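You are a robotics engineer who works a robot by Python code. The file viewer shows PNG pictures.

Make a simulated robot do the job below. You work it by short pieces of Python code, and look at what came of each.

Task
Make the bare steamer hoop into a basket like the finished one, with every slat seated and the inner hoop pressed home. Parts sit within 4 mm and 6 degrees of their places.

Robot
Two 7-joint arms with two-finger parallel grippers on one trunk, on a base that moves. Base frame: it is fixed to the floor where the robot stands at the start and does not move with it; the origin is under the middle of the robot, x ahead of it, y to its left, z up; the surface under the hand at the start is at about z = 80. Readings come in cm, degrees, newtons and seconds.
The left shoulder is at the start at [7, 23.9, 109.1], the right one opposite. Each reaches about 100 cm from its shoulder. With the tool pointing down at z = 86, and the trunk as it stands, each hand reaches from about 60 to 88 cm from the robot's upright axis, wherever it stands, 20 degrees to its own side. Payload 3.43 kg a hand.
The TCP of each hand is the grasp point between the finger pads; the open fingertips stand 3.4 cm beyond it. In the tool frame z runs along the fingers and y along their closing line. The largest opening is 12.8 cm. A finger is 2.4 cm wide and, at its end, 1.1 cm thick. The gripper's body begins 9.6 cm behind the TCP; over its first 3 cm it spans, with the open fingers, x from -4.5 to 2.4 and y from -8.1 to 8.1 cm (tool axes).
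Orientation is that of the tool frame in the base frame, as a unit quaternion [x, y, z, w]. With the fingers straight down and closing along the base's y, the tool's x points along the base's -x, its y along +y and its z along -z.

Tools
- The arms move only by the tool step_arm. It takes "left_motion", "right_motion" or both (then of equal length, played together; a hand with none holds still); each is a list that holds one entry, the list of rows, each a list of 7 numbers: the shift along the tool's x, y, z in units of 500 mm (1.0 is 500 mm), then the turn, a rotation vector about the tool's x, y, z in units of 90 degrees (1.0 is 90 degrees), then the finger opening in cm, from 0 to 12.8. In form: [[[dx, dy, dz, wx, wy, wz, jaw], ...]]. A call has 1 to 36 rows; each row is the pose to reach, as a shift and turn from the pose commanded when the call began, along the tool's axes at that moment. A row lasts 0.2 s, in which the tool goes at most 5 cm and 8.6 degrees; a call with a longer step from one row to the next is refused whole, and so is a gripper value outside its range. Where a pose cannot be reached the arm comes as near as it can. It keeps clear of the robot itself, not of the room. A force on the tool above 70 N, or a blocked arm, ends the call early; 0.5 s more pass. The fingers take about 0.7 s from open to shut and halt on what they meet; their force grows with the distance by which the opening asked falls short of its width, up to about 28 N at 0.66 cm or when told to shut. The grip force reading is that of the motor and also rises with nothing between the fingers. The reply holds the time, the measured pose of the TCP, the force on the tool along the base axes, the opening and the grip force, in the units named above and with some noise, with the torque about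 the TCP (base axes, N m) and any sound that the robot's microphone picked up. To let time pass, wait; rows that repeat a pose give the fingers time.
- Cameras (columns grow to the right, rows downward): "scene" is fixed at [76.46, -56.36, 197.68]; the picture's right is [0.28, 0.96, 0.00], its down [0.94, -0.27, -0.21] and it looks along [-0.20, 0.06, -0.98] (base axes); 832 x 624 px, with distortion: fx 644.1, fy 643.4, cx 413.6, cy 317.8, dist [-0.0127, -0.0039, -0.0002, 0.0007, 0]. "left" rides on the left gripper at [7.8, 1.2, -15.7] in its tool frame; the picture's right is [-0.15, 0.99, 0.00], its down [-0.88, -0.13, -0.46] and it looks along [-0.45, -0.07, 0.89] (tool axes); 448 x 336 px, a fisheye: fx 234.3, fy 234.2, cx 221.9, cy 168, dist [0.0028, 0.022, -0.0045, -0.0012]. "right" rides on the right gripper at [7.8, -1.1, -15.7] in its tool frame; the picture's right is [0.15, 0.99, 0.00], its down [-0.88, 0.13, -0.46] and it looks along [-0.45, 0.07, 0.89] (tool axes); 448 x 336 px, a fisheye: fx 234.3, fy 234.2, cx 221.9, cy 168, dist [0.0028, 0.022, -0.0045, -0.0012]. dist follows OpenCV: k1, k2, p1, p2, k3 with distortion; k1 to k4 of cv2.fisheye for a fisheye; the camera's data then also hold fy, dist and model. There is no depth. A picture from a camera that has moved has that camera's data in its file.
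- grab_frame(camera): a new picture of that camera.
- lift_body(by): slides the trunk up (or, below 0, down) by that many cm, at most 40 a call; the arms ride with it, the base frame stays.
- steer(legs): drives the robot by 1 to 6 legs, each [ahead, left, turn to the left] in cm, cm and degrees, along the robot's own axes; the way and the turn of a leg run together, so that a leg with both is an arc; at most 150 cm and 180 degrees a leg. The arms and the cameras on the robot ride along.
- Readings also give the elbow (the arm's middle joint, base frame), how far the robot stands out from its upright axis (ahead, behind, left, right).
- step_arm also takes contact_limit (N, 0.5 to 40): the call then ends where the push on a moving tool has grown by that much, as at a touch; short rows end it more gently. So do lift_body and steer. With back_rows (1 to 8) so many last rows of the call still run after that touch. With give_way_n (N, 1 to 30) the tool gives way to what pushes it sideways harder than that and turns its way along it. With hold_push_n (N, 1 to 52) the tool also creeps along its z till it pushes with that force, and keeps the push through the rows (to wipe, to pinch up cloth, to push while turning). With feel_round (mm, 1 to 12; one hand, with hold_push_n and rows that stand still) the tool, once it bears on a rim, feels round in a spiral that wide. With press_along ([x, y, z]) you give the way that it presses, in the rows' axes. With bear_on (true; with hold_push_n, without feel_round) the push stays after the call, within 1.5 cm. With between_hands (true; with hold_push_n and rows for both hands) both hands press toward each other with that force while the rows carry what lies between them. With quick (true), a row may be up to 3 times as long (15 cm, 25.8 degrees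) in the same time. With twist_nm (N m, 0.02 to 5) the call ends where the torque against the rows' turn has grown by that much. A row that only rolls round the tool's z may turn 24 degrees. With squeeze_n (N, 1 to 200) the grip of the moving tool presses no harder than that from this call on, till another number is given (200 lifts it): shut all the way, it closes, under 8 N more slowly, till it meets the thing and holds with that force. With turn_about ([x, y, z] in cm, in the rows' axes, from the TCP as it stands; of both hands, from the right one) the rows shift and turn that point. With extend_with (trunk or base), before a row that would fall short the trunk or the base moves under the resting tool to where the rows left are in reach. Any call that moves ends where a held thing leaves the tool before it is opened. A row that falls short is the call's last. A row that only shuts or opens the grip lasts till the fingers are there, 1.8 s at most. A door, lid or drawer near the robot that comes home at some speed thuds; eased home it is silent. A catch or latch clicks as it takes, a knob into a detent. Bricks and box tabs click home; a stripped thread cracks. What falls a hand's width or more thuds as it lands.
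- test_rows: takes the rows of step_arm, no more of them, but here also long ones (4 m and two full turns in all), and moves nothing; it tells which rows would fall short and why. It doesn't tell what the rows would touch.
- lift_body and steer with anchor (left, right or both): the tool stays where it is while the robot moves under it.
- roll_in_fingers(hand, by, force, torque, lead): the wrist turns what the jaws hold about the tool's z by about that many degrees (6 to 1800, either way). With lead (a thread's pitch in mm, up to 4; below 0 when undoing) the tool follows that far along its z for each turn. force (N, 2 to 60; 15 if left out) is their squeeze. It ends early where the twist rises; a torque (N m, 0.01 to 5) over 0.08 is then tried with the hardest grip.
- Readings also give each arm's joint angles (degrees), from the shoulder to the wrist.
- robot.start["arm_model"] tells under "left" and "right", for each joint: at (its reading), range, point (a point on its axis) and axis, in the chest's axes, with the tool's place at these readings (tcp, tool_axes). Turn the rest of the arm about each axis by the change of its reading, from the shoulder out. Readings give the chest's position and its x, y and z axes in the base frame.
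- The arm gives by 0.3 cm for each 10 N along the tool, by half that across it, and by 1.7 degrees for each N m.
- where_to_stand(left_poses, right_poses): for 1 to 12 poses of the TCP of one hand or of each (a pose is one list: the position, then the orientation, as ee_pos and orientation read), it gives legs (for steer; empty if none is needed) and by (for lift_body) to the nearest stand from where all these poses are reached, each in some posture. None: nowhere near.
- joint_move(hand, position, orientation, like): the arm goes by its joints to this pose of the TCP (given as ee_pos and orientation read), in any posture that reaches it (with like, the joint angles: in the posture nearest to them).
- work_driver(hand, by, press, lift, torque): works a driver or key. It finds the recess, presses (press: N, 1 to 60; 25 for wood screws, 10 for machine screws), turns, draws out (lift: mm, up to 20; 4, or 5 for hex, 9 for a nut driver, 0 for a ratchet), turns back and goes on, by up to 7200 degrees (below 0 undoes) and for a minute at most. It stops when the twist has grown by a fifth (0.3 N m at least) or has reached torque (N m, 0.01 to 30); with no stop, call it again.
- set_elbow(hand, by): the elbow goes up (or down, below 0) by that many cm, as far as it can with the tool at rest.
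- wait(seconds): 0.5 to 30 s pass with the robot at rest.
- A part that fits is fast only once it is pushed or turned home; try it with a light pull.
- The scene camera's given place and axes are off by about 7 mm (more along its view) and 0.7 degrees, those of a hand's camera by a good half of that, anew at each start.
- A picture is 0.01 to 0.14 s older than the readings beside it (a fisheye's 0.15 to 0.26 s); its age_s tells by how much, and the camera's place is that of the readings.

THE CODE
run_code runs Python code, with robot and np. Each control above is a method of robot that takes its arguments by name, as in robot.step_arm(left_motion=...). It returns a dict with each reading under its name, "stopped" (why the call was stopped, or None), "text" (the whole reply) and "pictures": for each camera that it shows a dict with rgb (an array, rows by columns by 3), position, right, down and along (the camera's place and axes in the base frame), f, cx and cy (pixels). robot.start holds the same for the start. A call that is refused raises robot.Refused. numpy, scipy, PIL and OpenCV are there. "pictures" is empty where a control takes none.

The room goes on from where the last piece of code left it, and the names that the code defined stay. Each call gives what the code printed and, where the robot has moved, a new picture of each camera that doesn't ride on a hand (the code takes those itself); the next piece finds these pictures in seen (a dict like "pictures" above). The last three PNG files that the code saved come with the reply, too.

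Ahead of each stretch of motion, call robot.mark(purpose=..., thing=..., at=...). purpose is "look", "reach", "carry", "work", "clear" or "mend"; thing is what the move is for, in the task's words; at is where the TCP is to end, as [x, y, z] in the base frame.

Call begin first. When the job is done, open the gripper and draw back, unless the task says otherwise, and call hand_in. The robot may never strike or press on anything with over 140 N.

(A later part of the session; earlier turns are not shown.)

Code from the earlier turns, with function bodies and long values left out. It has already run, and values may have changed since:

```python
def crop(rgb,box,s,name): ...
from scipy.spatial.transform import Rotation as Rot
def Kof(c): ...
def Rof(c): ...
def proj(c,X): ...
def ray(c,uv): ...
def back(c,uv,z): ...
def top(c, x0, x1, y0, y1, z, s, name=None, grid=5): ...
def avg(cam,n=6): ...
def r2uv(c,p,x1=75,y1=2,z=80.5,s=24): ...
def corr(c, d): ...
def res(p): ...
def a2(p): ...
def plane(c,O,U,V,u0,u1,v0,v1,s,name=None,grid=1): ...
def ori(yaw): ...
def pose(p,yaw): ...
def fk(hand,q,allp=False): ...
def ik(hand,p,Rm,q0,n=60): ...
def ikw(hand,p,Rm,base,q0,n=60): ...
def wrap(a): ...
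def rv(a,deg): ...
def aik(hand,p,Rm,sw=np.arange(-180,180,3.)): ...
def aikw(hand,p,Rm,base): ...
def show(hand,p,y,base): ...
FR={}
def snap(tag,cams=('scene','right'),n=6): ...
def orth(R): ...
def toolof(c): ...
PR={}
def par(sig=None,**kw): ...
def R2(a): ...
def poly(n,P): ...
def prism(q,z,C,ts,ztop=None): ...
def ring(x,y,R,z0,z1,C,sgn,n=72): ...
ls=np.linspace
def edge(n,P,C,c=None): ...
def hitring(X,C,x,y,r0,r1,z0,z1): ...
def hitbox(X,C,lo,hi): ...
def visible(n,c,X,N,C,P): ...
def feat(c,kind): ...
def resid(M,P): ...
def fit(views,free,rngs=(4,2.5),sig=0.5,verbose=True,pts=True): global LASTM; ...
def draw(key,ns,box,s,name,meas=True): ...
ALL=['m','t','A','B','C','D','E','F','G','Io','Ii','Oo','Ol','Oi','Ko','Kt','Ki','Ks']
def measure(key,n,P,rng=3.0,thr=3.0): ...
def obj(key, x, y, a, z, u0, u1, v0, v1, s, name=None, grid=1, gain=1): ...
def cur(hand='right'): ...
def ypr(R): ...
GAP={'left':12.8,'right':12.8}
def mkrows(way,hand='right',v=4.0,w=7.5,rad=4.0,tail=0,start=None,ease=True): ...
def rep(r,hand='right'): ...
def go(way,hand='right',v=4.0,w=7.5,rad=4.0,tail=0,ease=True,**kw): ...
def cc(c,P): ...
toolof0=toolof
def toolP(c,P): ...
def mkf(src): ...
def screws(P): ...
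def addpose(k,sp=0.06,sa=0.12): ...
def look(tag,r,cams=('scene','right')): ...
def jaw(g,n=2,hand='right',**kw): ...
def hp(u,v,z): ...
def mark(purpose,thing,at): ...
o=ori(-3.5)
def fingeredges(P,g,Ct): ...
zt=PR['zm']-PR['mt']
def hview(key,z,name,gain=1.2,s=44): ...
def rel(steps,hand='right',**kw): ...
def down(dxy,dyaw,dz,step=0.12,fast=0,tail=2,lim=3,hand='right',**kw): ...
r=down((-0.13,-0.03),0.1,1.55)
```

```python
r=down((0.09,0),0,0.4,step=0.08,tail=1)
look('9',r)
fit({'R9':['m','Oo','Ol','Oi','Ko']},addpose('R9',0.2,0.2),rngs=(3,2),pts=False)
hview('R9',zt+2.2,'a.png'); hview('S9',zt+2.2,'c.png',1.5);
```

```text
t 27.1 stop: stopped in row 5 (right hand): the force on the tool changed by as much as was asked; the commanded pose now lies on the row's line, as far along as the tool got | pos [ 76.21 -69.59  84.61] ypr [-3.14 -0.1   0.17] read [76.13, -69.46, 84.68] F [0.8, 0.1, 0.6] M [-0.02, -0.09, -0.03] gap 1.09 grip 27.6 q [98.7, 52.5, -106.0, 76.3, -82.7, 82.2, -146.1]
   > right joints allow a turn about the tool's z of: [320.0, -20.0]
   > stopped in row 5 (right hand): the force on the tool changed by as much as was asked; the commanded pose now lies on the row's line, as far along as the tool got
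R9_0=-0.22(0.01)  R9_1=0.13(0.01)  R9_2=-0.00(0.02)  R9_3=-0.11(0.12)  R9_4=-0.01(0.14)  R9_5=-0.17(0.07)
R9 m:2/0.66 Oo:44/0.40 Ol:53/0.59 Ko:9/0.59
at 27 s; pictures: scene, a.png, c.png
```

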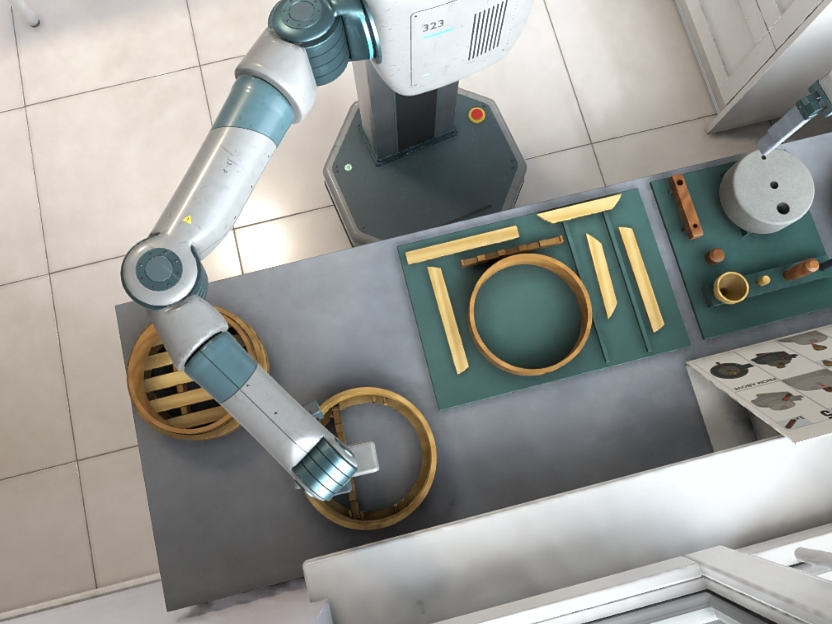

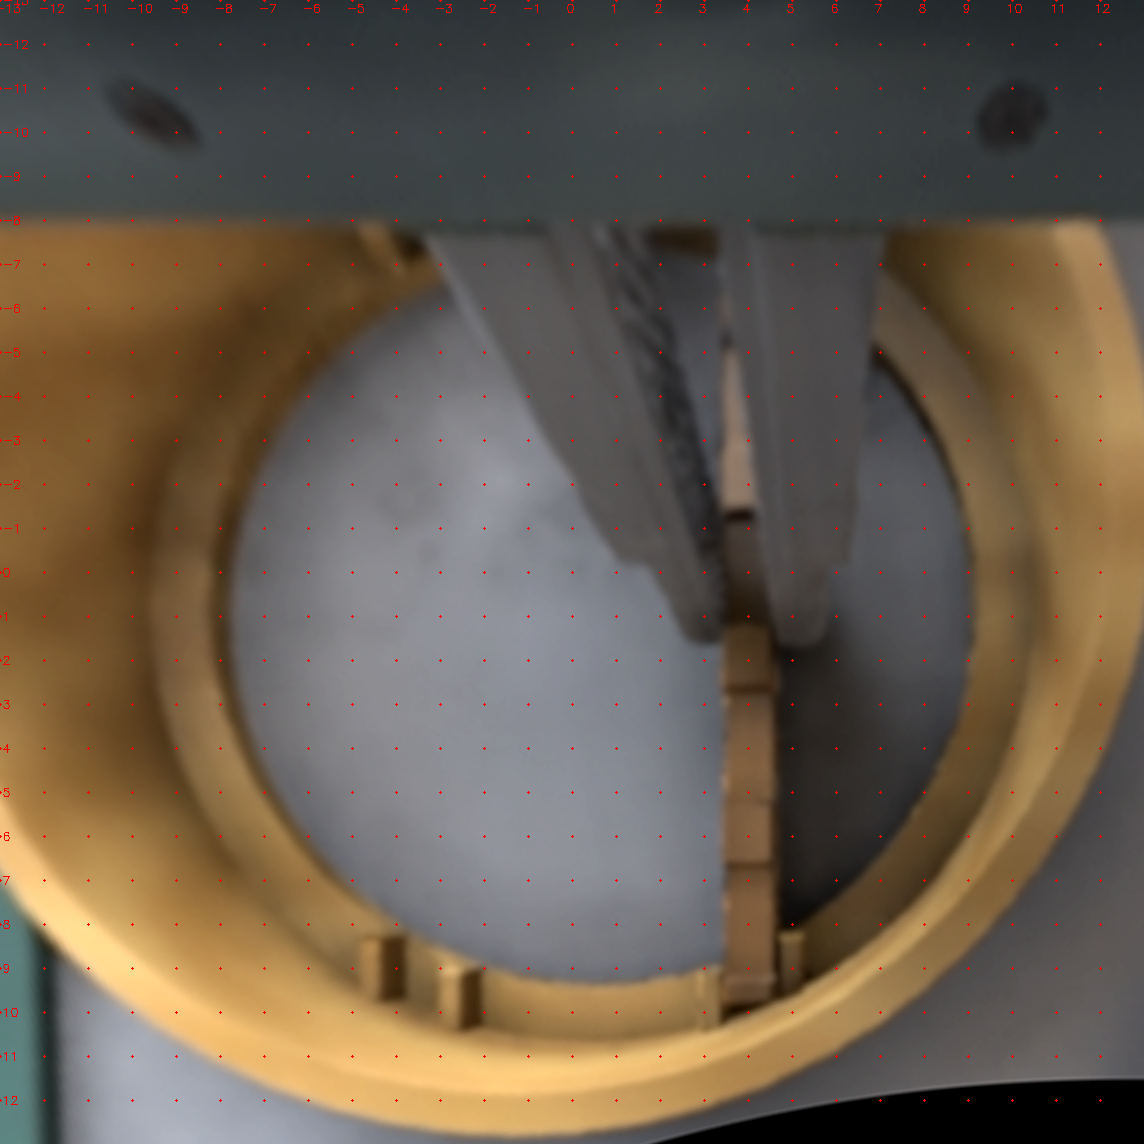

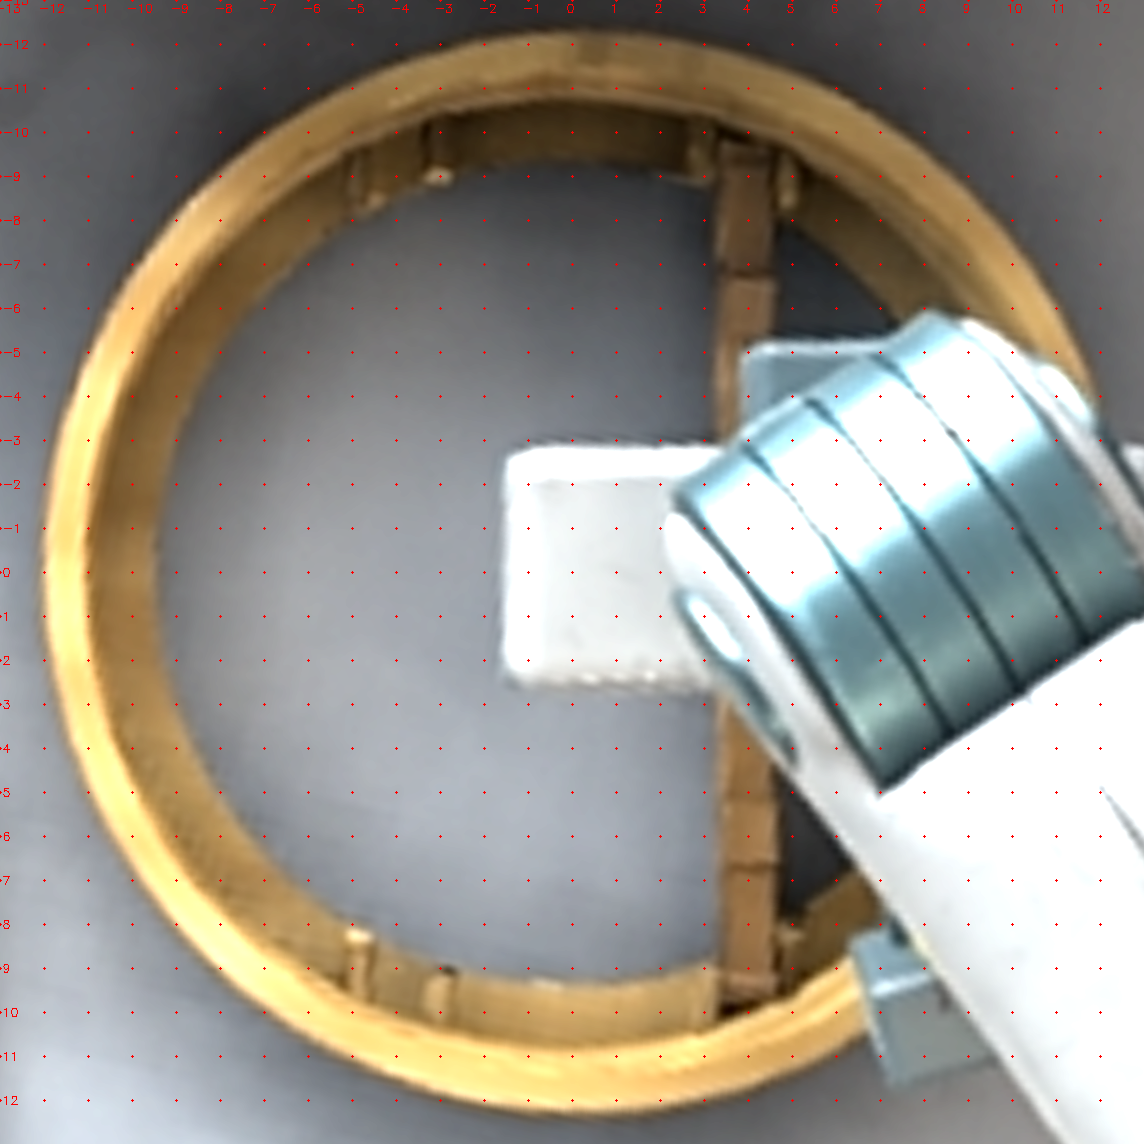

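```python
LAST={}
def cur(hand='right'):
    c=robot.grab_frame(camera=hand)['pictures'][hand]; c['cam']=hand
    p,R=toolof0(c); Q=Rot.from_matrix(R)
    if 'r' in LAST:
        p=(p+np.array(LAST['r'][hand+'_ee_pos']))/2; Q=Rot.concatenate([Q,Rot.from_quat(LAST['r'][hand+'_orientation'])]).mean()
    return p,Q
def rep(r,hand='right'):
    LAST['r']=r; p,Q=cur(hand)
    print('t',r['time_s'],'stop:',r['stopped'],'| pos',p,'ypr',ypr(Q),'F',r[hand+'_wrist_force'],'Fmean',r.get(hand+'_mean force'),'M',r[hand+'_moment'],'gap',r[hand+'_finger_gap'],'grip',r[hand+'_grasp_force'],'q',r[hand+'_joint angles'])
    known=('time_s','left','right','trunk travel','robot x','stands out','chest ','stopped')
    for l in r['text'].split('\n'):
        if not l.startswith(known): print('   >',l)
def pp(n,u,v,z): return np.r_[np.array([PR[n+'x'],PR[n+'y']])+R2(PR[n+'a'])@[u,v],z]
def locate(tag,ns):
    k='R'+tag; fit({k:ns},addpose(k,0.2,0.2),rngs=(4,2),pts=False,verbose=False)
    p,R=toolP(FR[k],PR); e=ypr(Rot.from_matrix(R))
    print('seen pose',p,e,' '.join('%s:%d/%.2f'%(m['n'],len(x),np.sqrt(np.mean(x**2))) for m,x in zip(LASTM,resid(LASTM,PR)))); return p,e
mark("clear","first notched bearer slat",hp(0,-4,92))
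r=jaw(1.95,1)
p,Q=cur()
g=pp('G',-4.6,0,84.65); oG=ori(PR['Ga'])
mark("reach","second notched bearer slat",g)
way=[([p[0],p[1],89],Q,1.95),([p[0],p[1],92.5],Q,1.95),([g[0],g[1],92.5],oG,1.95),([g[0],g[1],89.8],oG,1.95)]
print(robot.test_rows(right_motion=[mkrows(way,rad=2)])['text'])
r=go(way,v=3.6,rad=2,tail=2)
look('10',r)
p,e=locate('10',['m','D','E','G','Io','Ii','B','C']); print(g)
obj('R10',g[0],g[1],PR['Ga'],85.4,-8,12,-8,8,50,'a.png'); hview('S10',zt+2.2,'c.png',1.3);
```

```text
t 27.7 stop: None | pos [ 76.19 -69.48  84.63] ypr [-3.19  0.05  0.14] F [0.2, 0.6, -0.7] Fmean [-0.35, -0.05, 0.18] M [-0.01, -0.01, -0.02] gap 1.97 grip 0.0 q [98.7, 52.5, -106.0, 76.3, -82.6, 82.2, -146.1]
every row is in reach
t 33.0 stop: None | pos [ 47.21 -25.36  89.7 ] ypr [-91.68  -0.15  -0.29] F [0.1, -0.4, 0.4] Fmean [0.19, 0.26, -0.14] M [0.0, 0.0, -0.03] gap 1.97 grip 0.0 q [110.7, 13.3, -105.5, 117.1, -76.4, 72.2, 18.7]
seen pose [ 47.26 -25.41  89.68] [-91.8   -0.33  -0.24] m:13/0.32 G:10/0.40 Io:33/0.33 Ii:37/0.42 B:30/0.14 C:20/0.24
[ 47.34 -25.44  84.65]
at 33 s; pictures: scene, a.png, c.png
```

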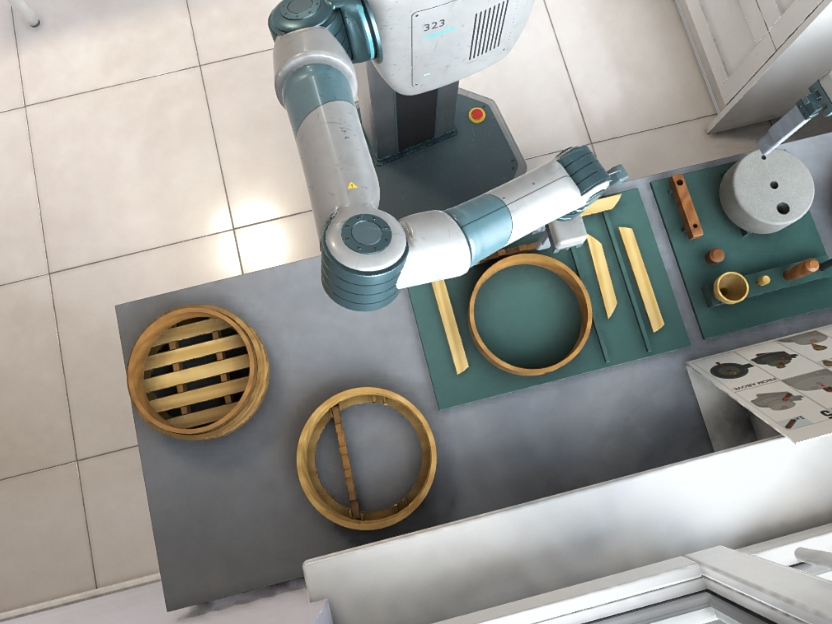

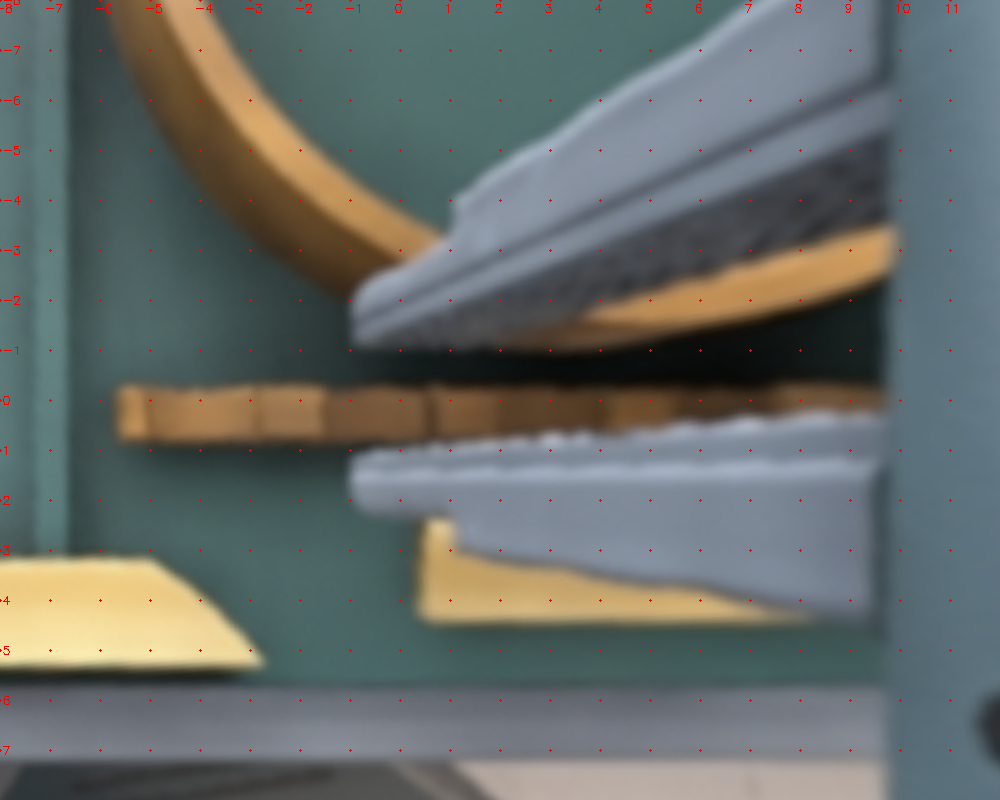

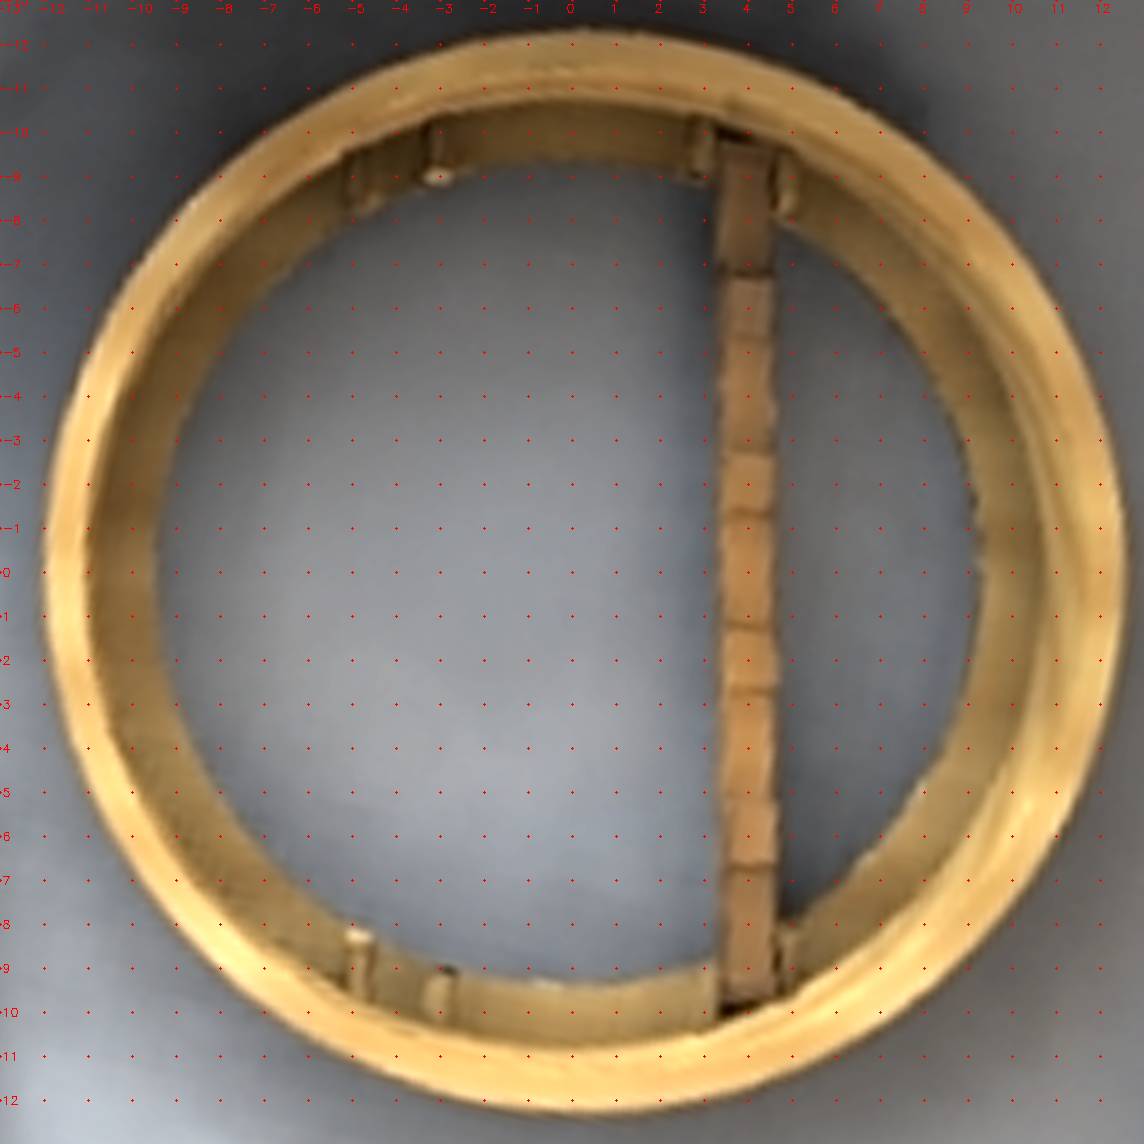

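```python
r=down((g[0]-p[0]-.02,g[1]-p[1]),[0.25,0.22,0.15],p[2]-84.6,step=0.25,fast=4.3,tail=0,lim=4)
assert r['stopped'] is None
r=jaw(0)
look('11',r)
p,e=locate('11',['m','D','E','Io','Ii','B','C']); pG=p.copy(); eG=e.copy()
obj('R11',g[0],g[1],PR['Ga'],82.4,-8,12,-8,8,50,'a.png');
print(R2(PR['Ga']).T@(p[:2]-[PR['Gx'],PR['Gy']]))
```

```text
t 36.2 stop: None | pos [ 47.49 -25.24  84.59] ypr [-91.61   0.2    0.19] F [-0.2, -0.3, 0.0] Fmean None M [-0.01, 0.01, 0.01] gap 1.97 grip 0.0 q [105.9, 12.8, -108.8, 117.3, -82.6, 69.4, 20.4]
t 36.9 stop: None | pos [ 47.45 -25.2   84.59] ypr [-91.7    0.3    0.16] F [-0.4, 0.3, 0.2] Fmean [-0.01, 0.36, 0.17] M [-0.01, 0.01, -0.01] gap 1.16 grip 28.3 q [105.9, 12.8, -108.7, 117.3, -82.5, 69.5, 20.4]
seen pose [ 47.46 -25.45  84.6 ] [-91.71   0.17   0.27] m:6/0.13 D:5/0.27 Io:31/0.40 Ii:30/0.44 B:30/0.23 C:18/0.16
[-4.6   0.12]
at 37 s; pictures: scene, a.png
```

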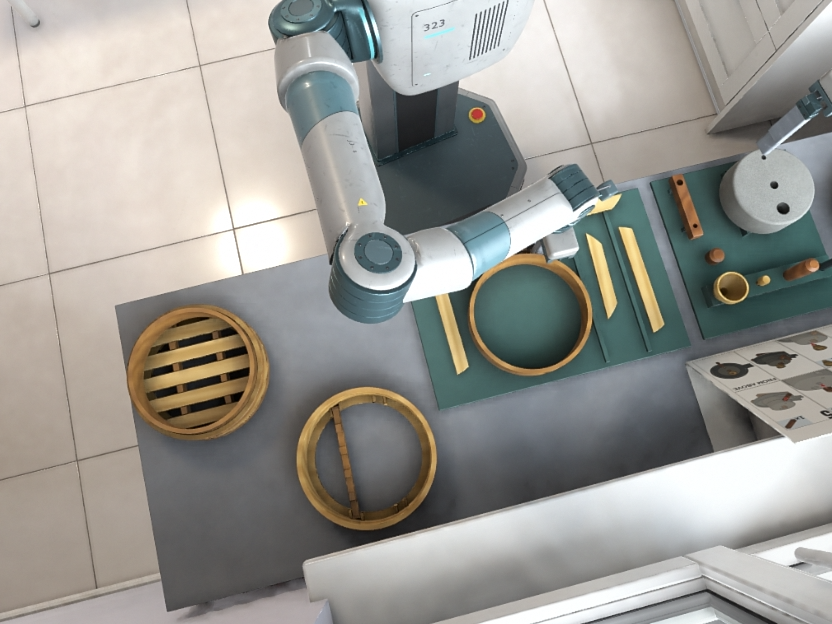

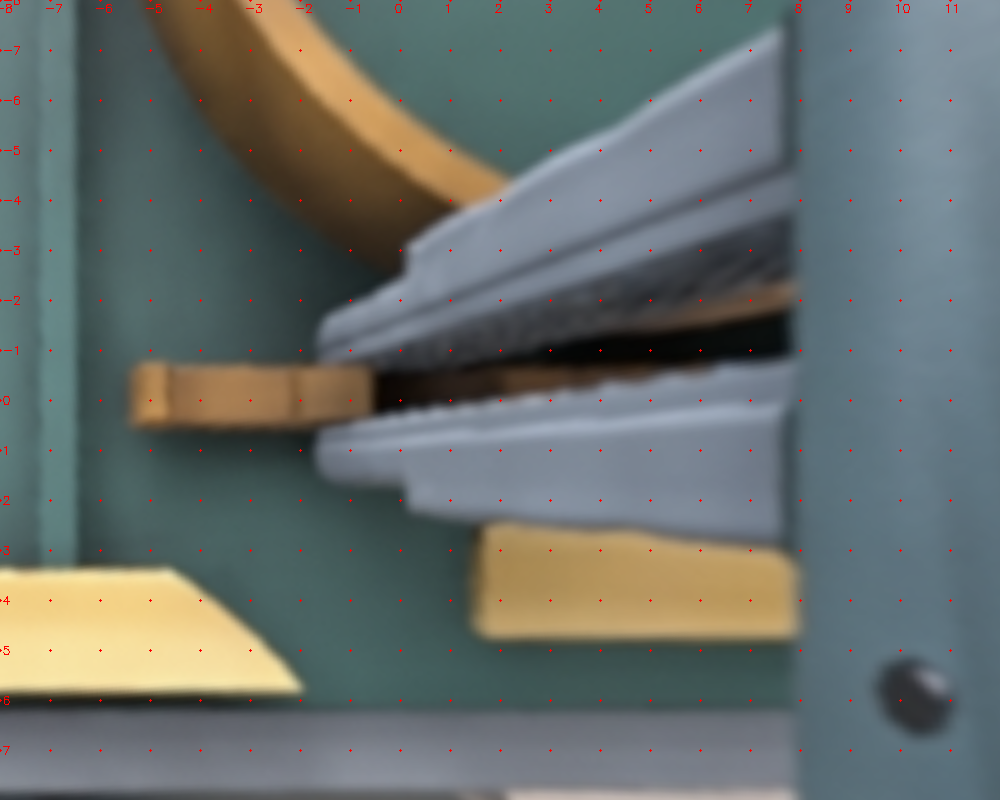

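```python
mark("carry","second notched bearer slat",hp(-4.6,4,84.6))
p,Q=cur(); o=ori(-3.5); t=hp(-4.6,4,90.2)+[0.12,-0.05,0]
r=go([([p[0]-.1,p[1],89.5],Q,0),([p[0]-.1,p[1],93],Q,0),([t[0],t[1],93],o,0),(t,o,0)],v=3.4,w=7,rad=2,tail=2)
look('12',r)
p,e=locate('12',['m','E','Oo','Ol','Oi','Ko','Io','Ii'])
def hf(p): return R2(PR['Oa']).T@(np.array(p[:2])-[PR['Ox'],PR['Oy']])
print(hf(p))
hview('R12',p[2]-2.3,'a.png'); hview('S12',p[2]-2.3,'c.png',1.3);
```

```text
t 41.8 stop: None | pos [ 71.99 -61.35  90.36] ypr [-3.46 -0.1  -0.15] F [-0.2, 0.5, 0.0] Fmean [-0.21, 0.17, -0.18] M [-0.03, -0.03, -0.03] gap 1.16 grip 28.5 q [103.5, 51.0, -103.2, 89.5, -81.8, 87.4, -131.0]
seen pose [ 71.97 -61.3   90.26] [-3.49  0.03 -0.4 ] m:17/0.52 E:18/0.51 Oo:42/0.25 Ol:40/0.36 Ko:13/0.52 Io:26/0.26 Ii:25/0.51
[-4.52  3.92]
at 42 s; pictures: scene, a.png, c.png
```

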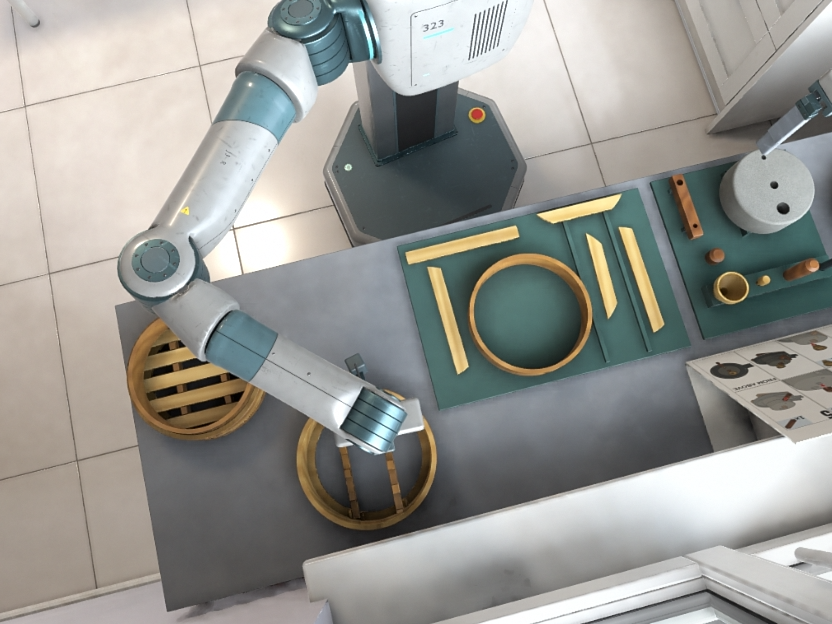

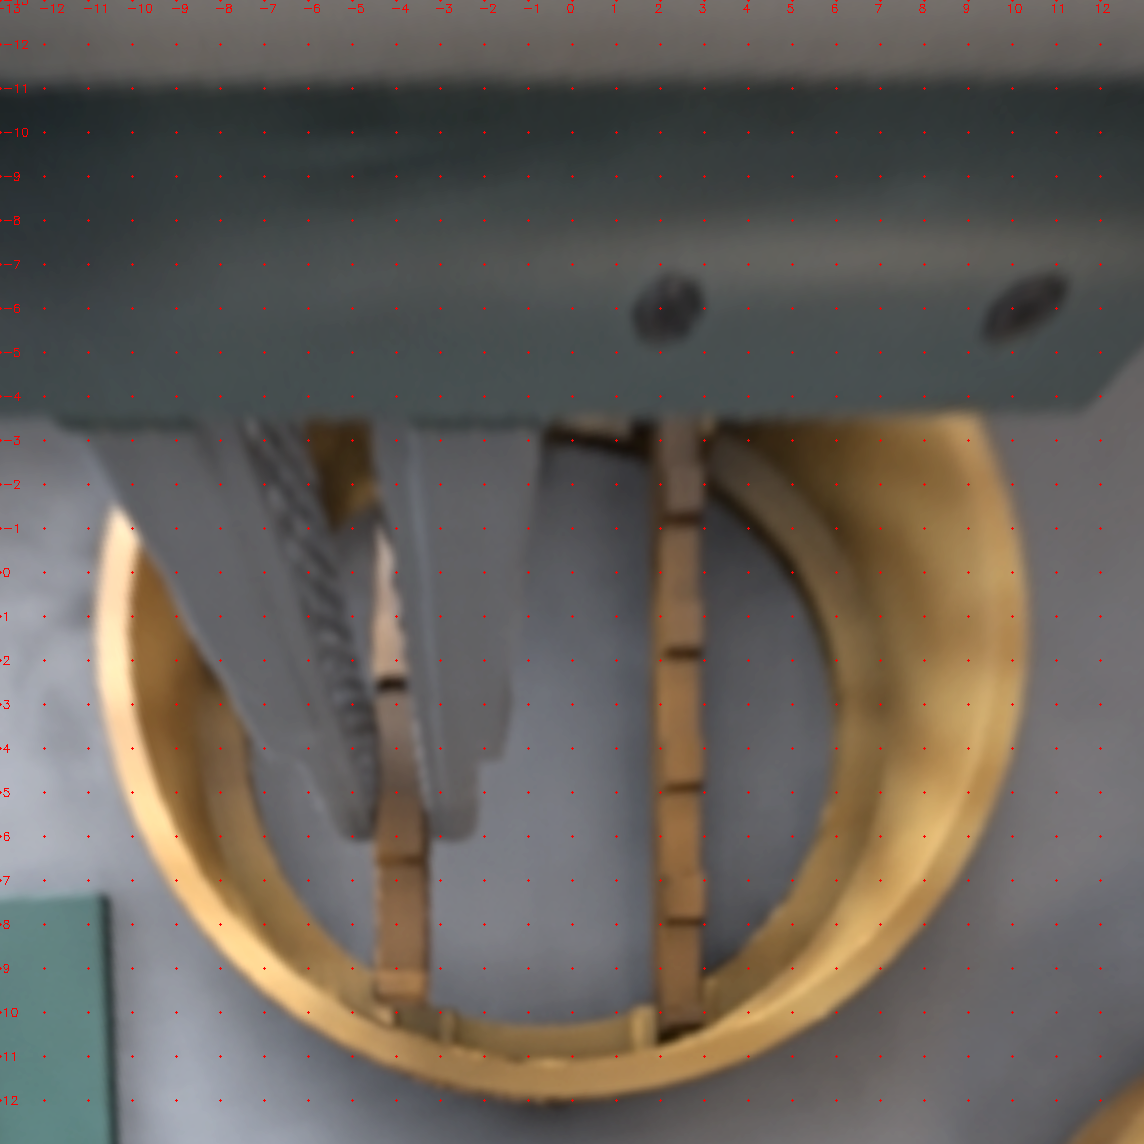

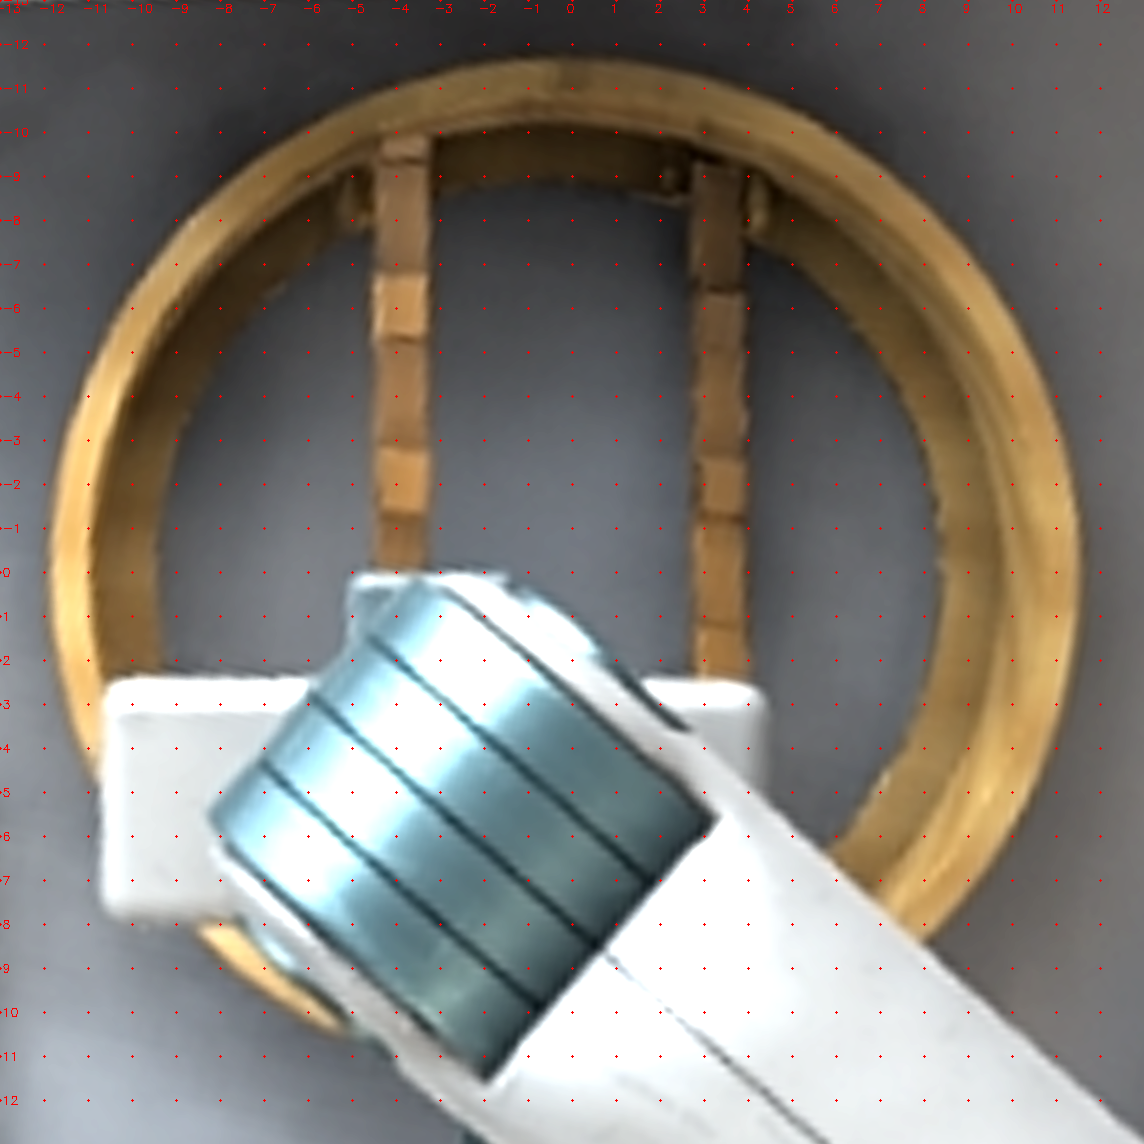

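```python
r=down(R2(-3.5)@[-0.1,0.09],[0.25,0,0.1],p[2]-86.1,step=0.3,fast=3.5,tail=2,lim=3)
look('13',r)
p,e=locate('13',['m','E','Oo','Ol','Oi','Ko','Io','Ii']); print(hf(p))
hview('R13',p[2]-2.3,'a.png'); hview('S13',p[2]-2.3,'c.png',1.5);
```

```text
t 44.6 stop: None | pos [ 72.01 -61.27  86.07] ypr [-3.01 -0.1   0.31] F [0.3, -0.4, -0.5] Fmean [-0.19, -0.22, -0.05] M [-0.02, 0.01, 0.02] gap 1.16 grip 28.3 q [99.6, 51.4, -103.6, 90.0, -84.0, 83.5, -131.2]
seen pose [ 71.94 -61.25  86.1 ] [-3.   -0.06 -0.08] m:16/0.91 E:17/0.51 Oo:38/0.32 Ol:34/0.39 Ko:11/0.51 Io:24/0.19
[-4.56  3.96]
at 45 s; pictures: scene, a.png, c.png
```

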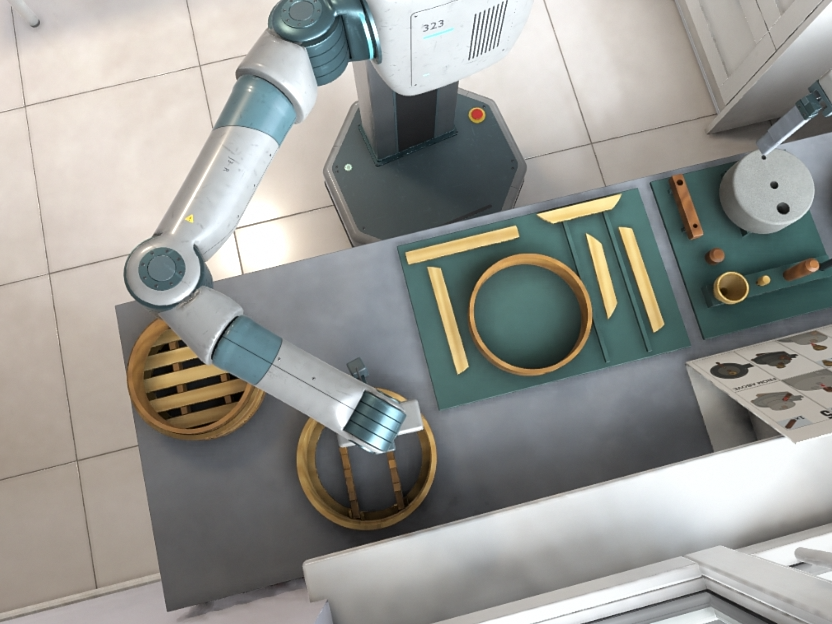

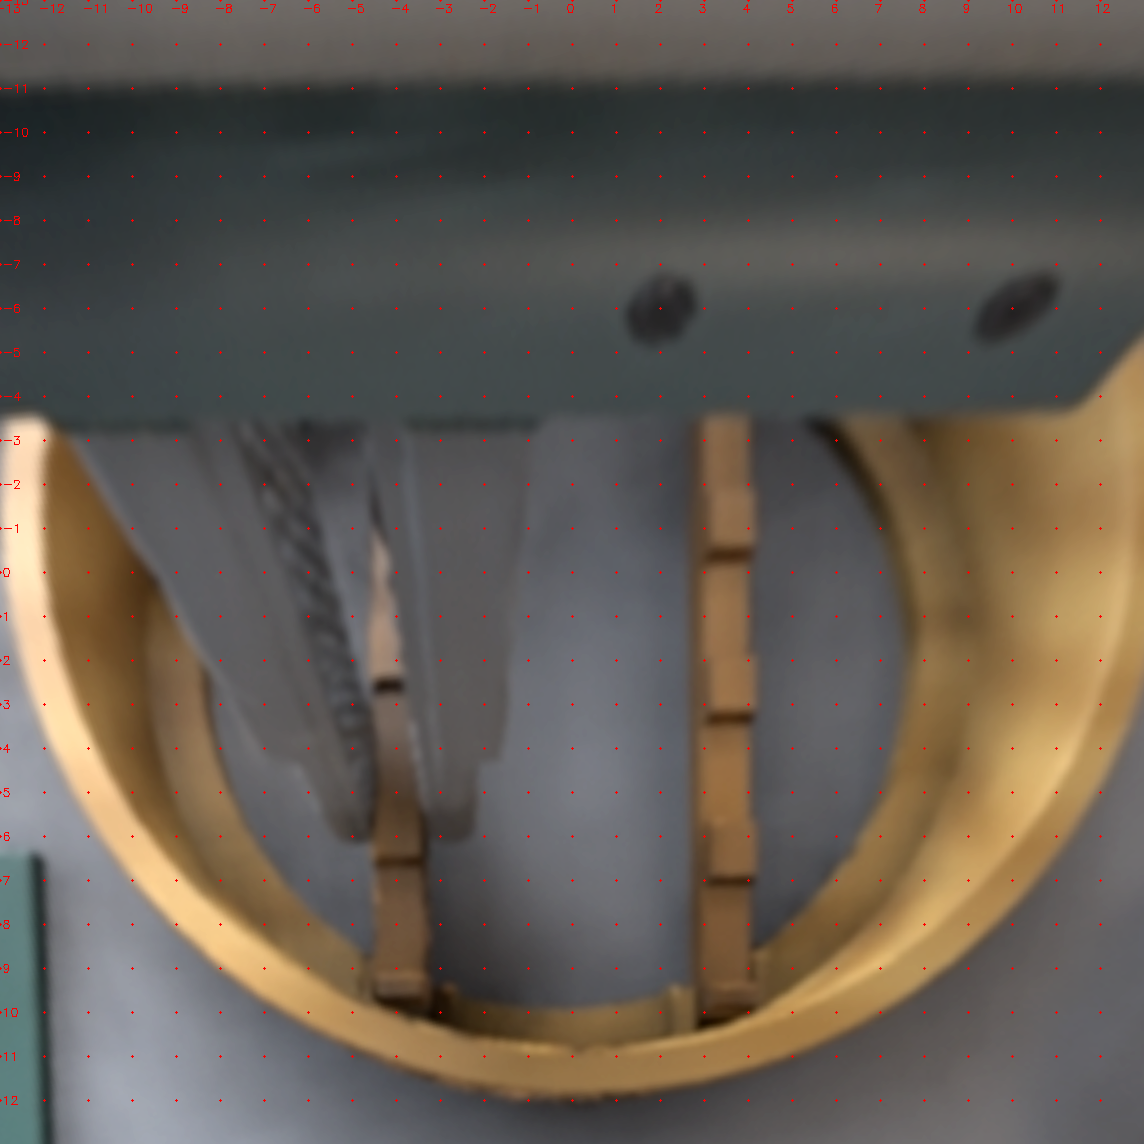

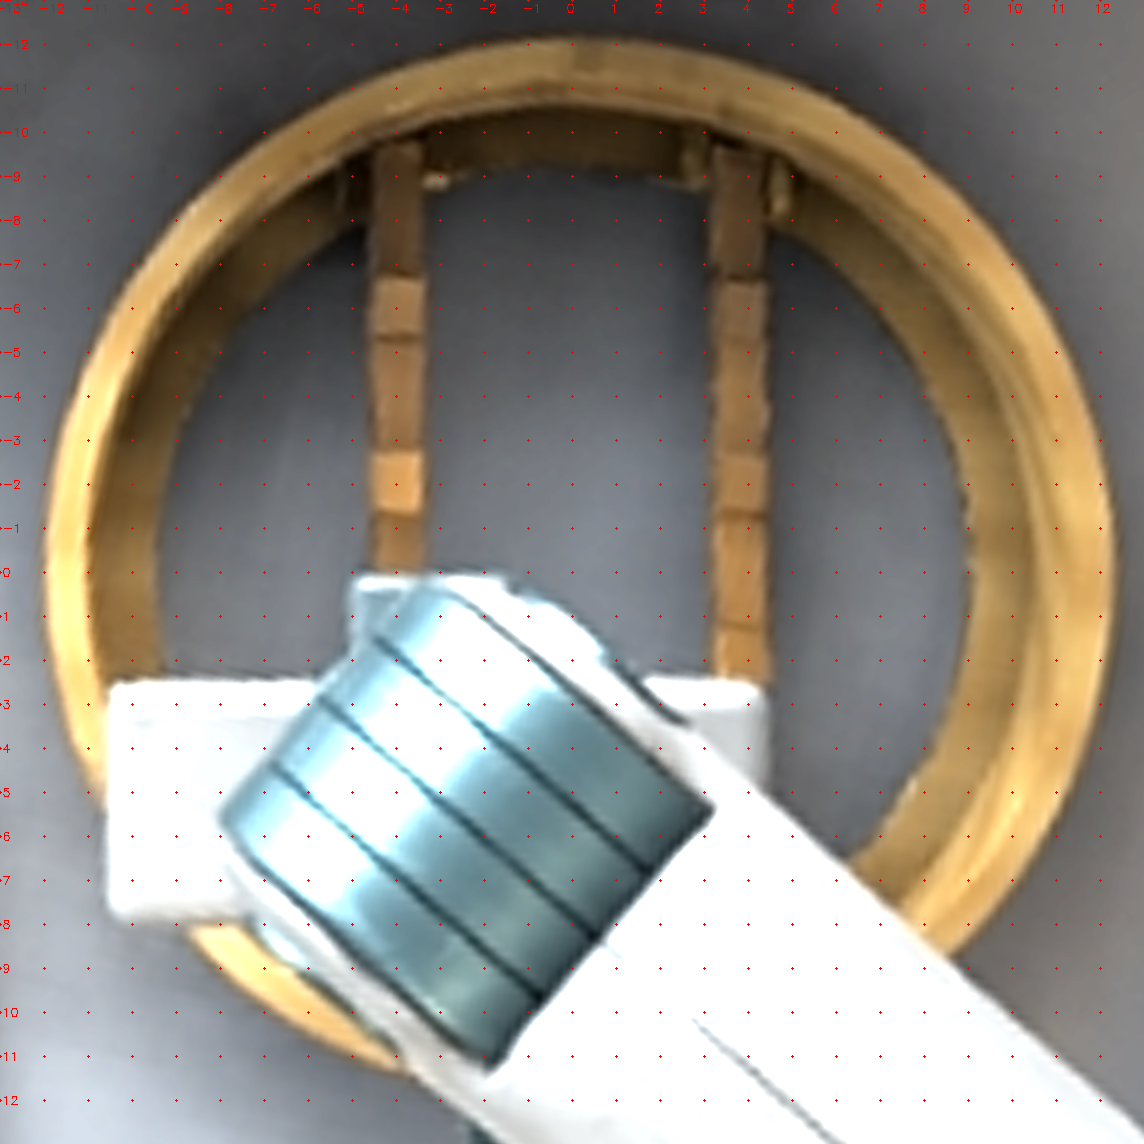

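```python
r=down(R2(-3.5)@[-0.02,0.04],-0.15,p[2]-84.1,step=0.12,tail=1,lim=3)
look('14',r)
p,e=locate('14',['m','E','Oo','Ol','Oi','Ko','Io','Ii']); print(hf(p))
hview('R14',zt+2.2,'a.png'); hview('S14',zt+2.2,'c.png',1.5);
```

```text
t 48.1 stop: stopped in row 15 (right hand): the force on the tool changed by as much as was asked; the commanded pose now lies on the row's line, as far along as the tool got | pos [ 72.05 -61.24  84.66] ypr [-3.48 -0.    0.36] F [0.3, 0.2, -0.2] Fmean None M [0.0, 0.04, 0.0] gap 1.16 grip 28.2 q [98.2, 51.3, -103.7, 89.8, -84.7, 82.4, -130.7]
seen pose [ 71.95 -61.22  84.59] [-3.53  0.07 -0.03] m:13/0.93 E:16/0.45 Oo:37/0.36 Ol:35/0.44 Ko:9/0.72 Io:22/0.18
[-4.54  3.99]
at 48 s; pictures: scene, a.png, c.png
```

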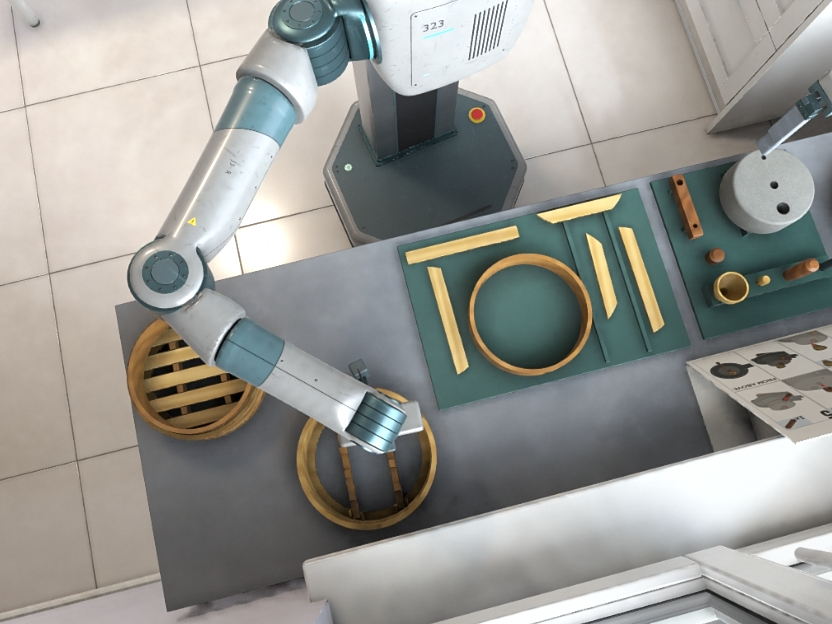

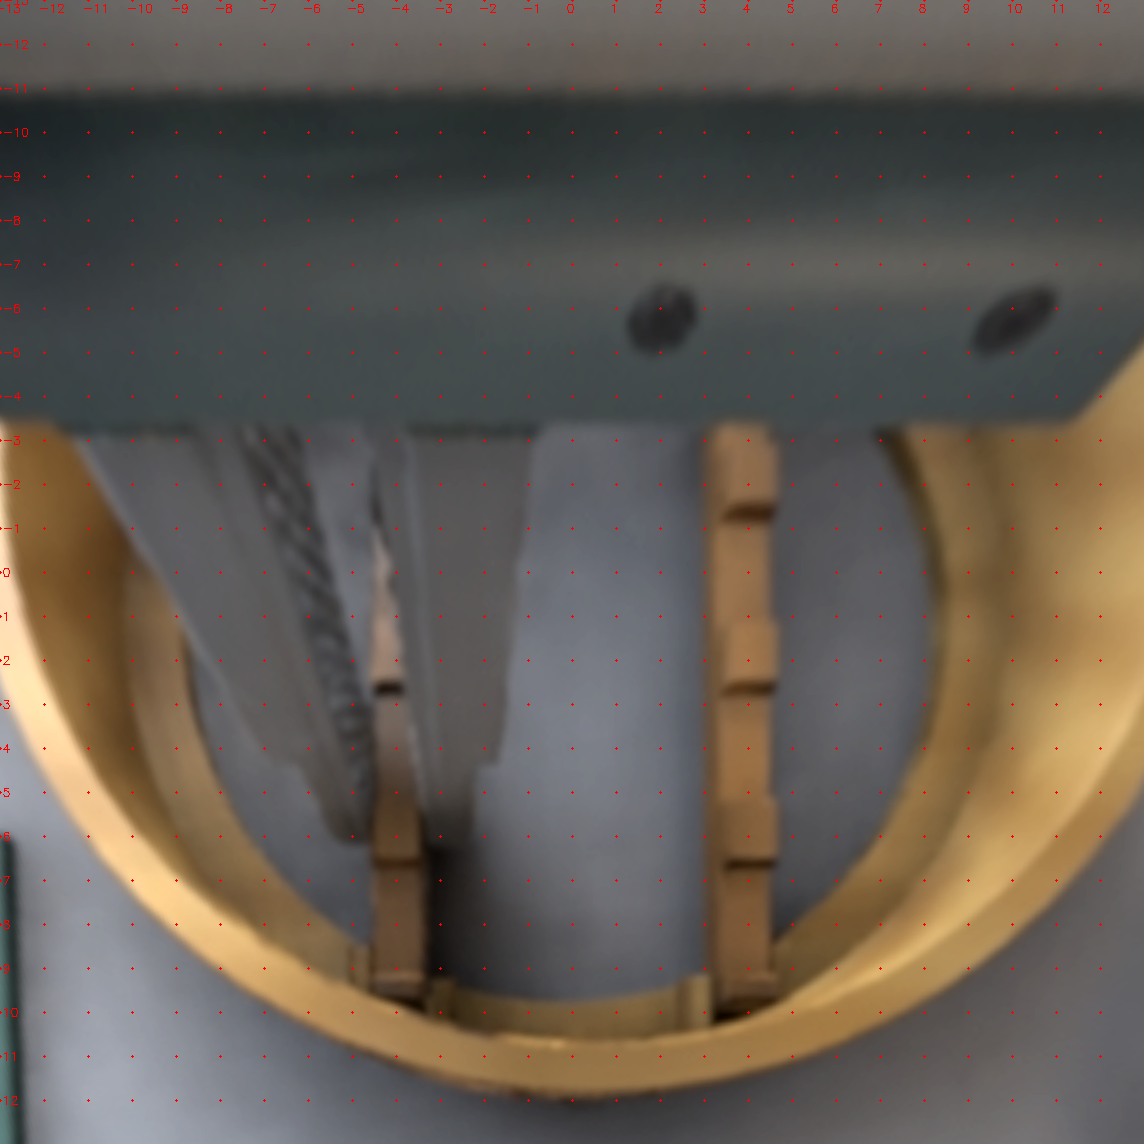

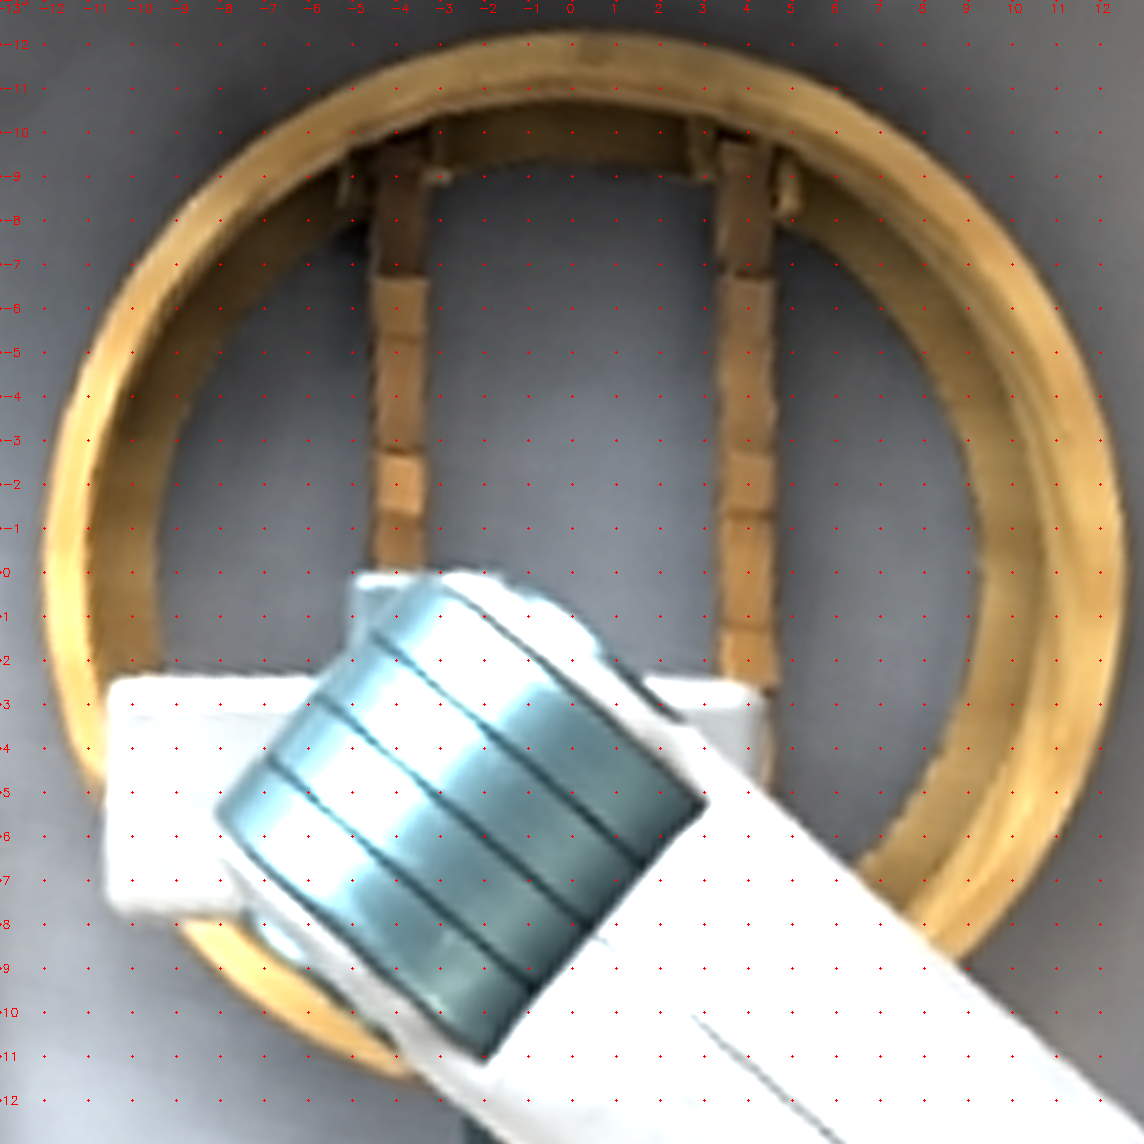

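```python
mark("clear","second notched bearer slat",hp(-4.6,4,92))
r=jaw(2.0,1)
p,Q=cur()
g=pp('D',0,0,84.33); oD=ori(PR['Da'])
mark("reach","long middle slat",g)
way=[([p[0],p[1],89],Q,2.4),([p[0],p[1],92],Q,2.8),([g[0],g[1],92],oD,3.7),([g[0],g[1],86],oD,3.7)]
print(robot.test_rows(right_motion=[mkrows(way,rad=2)])['text'])
r=go(way,v=3.6,rad=2,tail=2)
look('15',r)
p,e=locate('15',['m','D','E','Io','Ii','B','C','A']); print(g)
obj('R15',g[0],g[1],PR['Da'],81.3,-13,13,-8,8,44,'a.png'); hview('S15',zt+2.2,'c.png',1.3);
```

```text
t 48.7 stop: None | pos [ 72.14 -61.24  84.56] ypr [-3.45  0.11  0.3 ] F [-1.1, -0.6, 0.9] Fmean [0.33, 0.0, -0.09] M [0.01, 0.01, 0.02] gap 2.02 grip 0.0 q [98.2, 51.1, -103.7, 89.6, -84.7, 82.4, -130.9]
every row is in reach
t 53.7 stop: None | pos [ 43.02 -38.64  86.05] ypr [-90.98  -0.32  -0.24] F [0.3, 0.5, 0.1] Fmean [0.21, 0.19, -0.16] M [0.03, 0.01, -0.04] gap 3.66 grip 0.1 q [106.4, 30.4, -107.2, 138.1, -87.2, 74.2, 24.4]
seen pose [ 42.99 -38.59  86.01] [-91.04  -0.3   -0.35] m:8/0.50 D:26/0.16 E:12/0.64 Io:34/0.39 Ii:49/0.28
[ 43.3  -38.41  84.33]
at 54 s; pictures: scene, a.png, c.png
```

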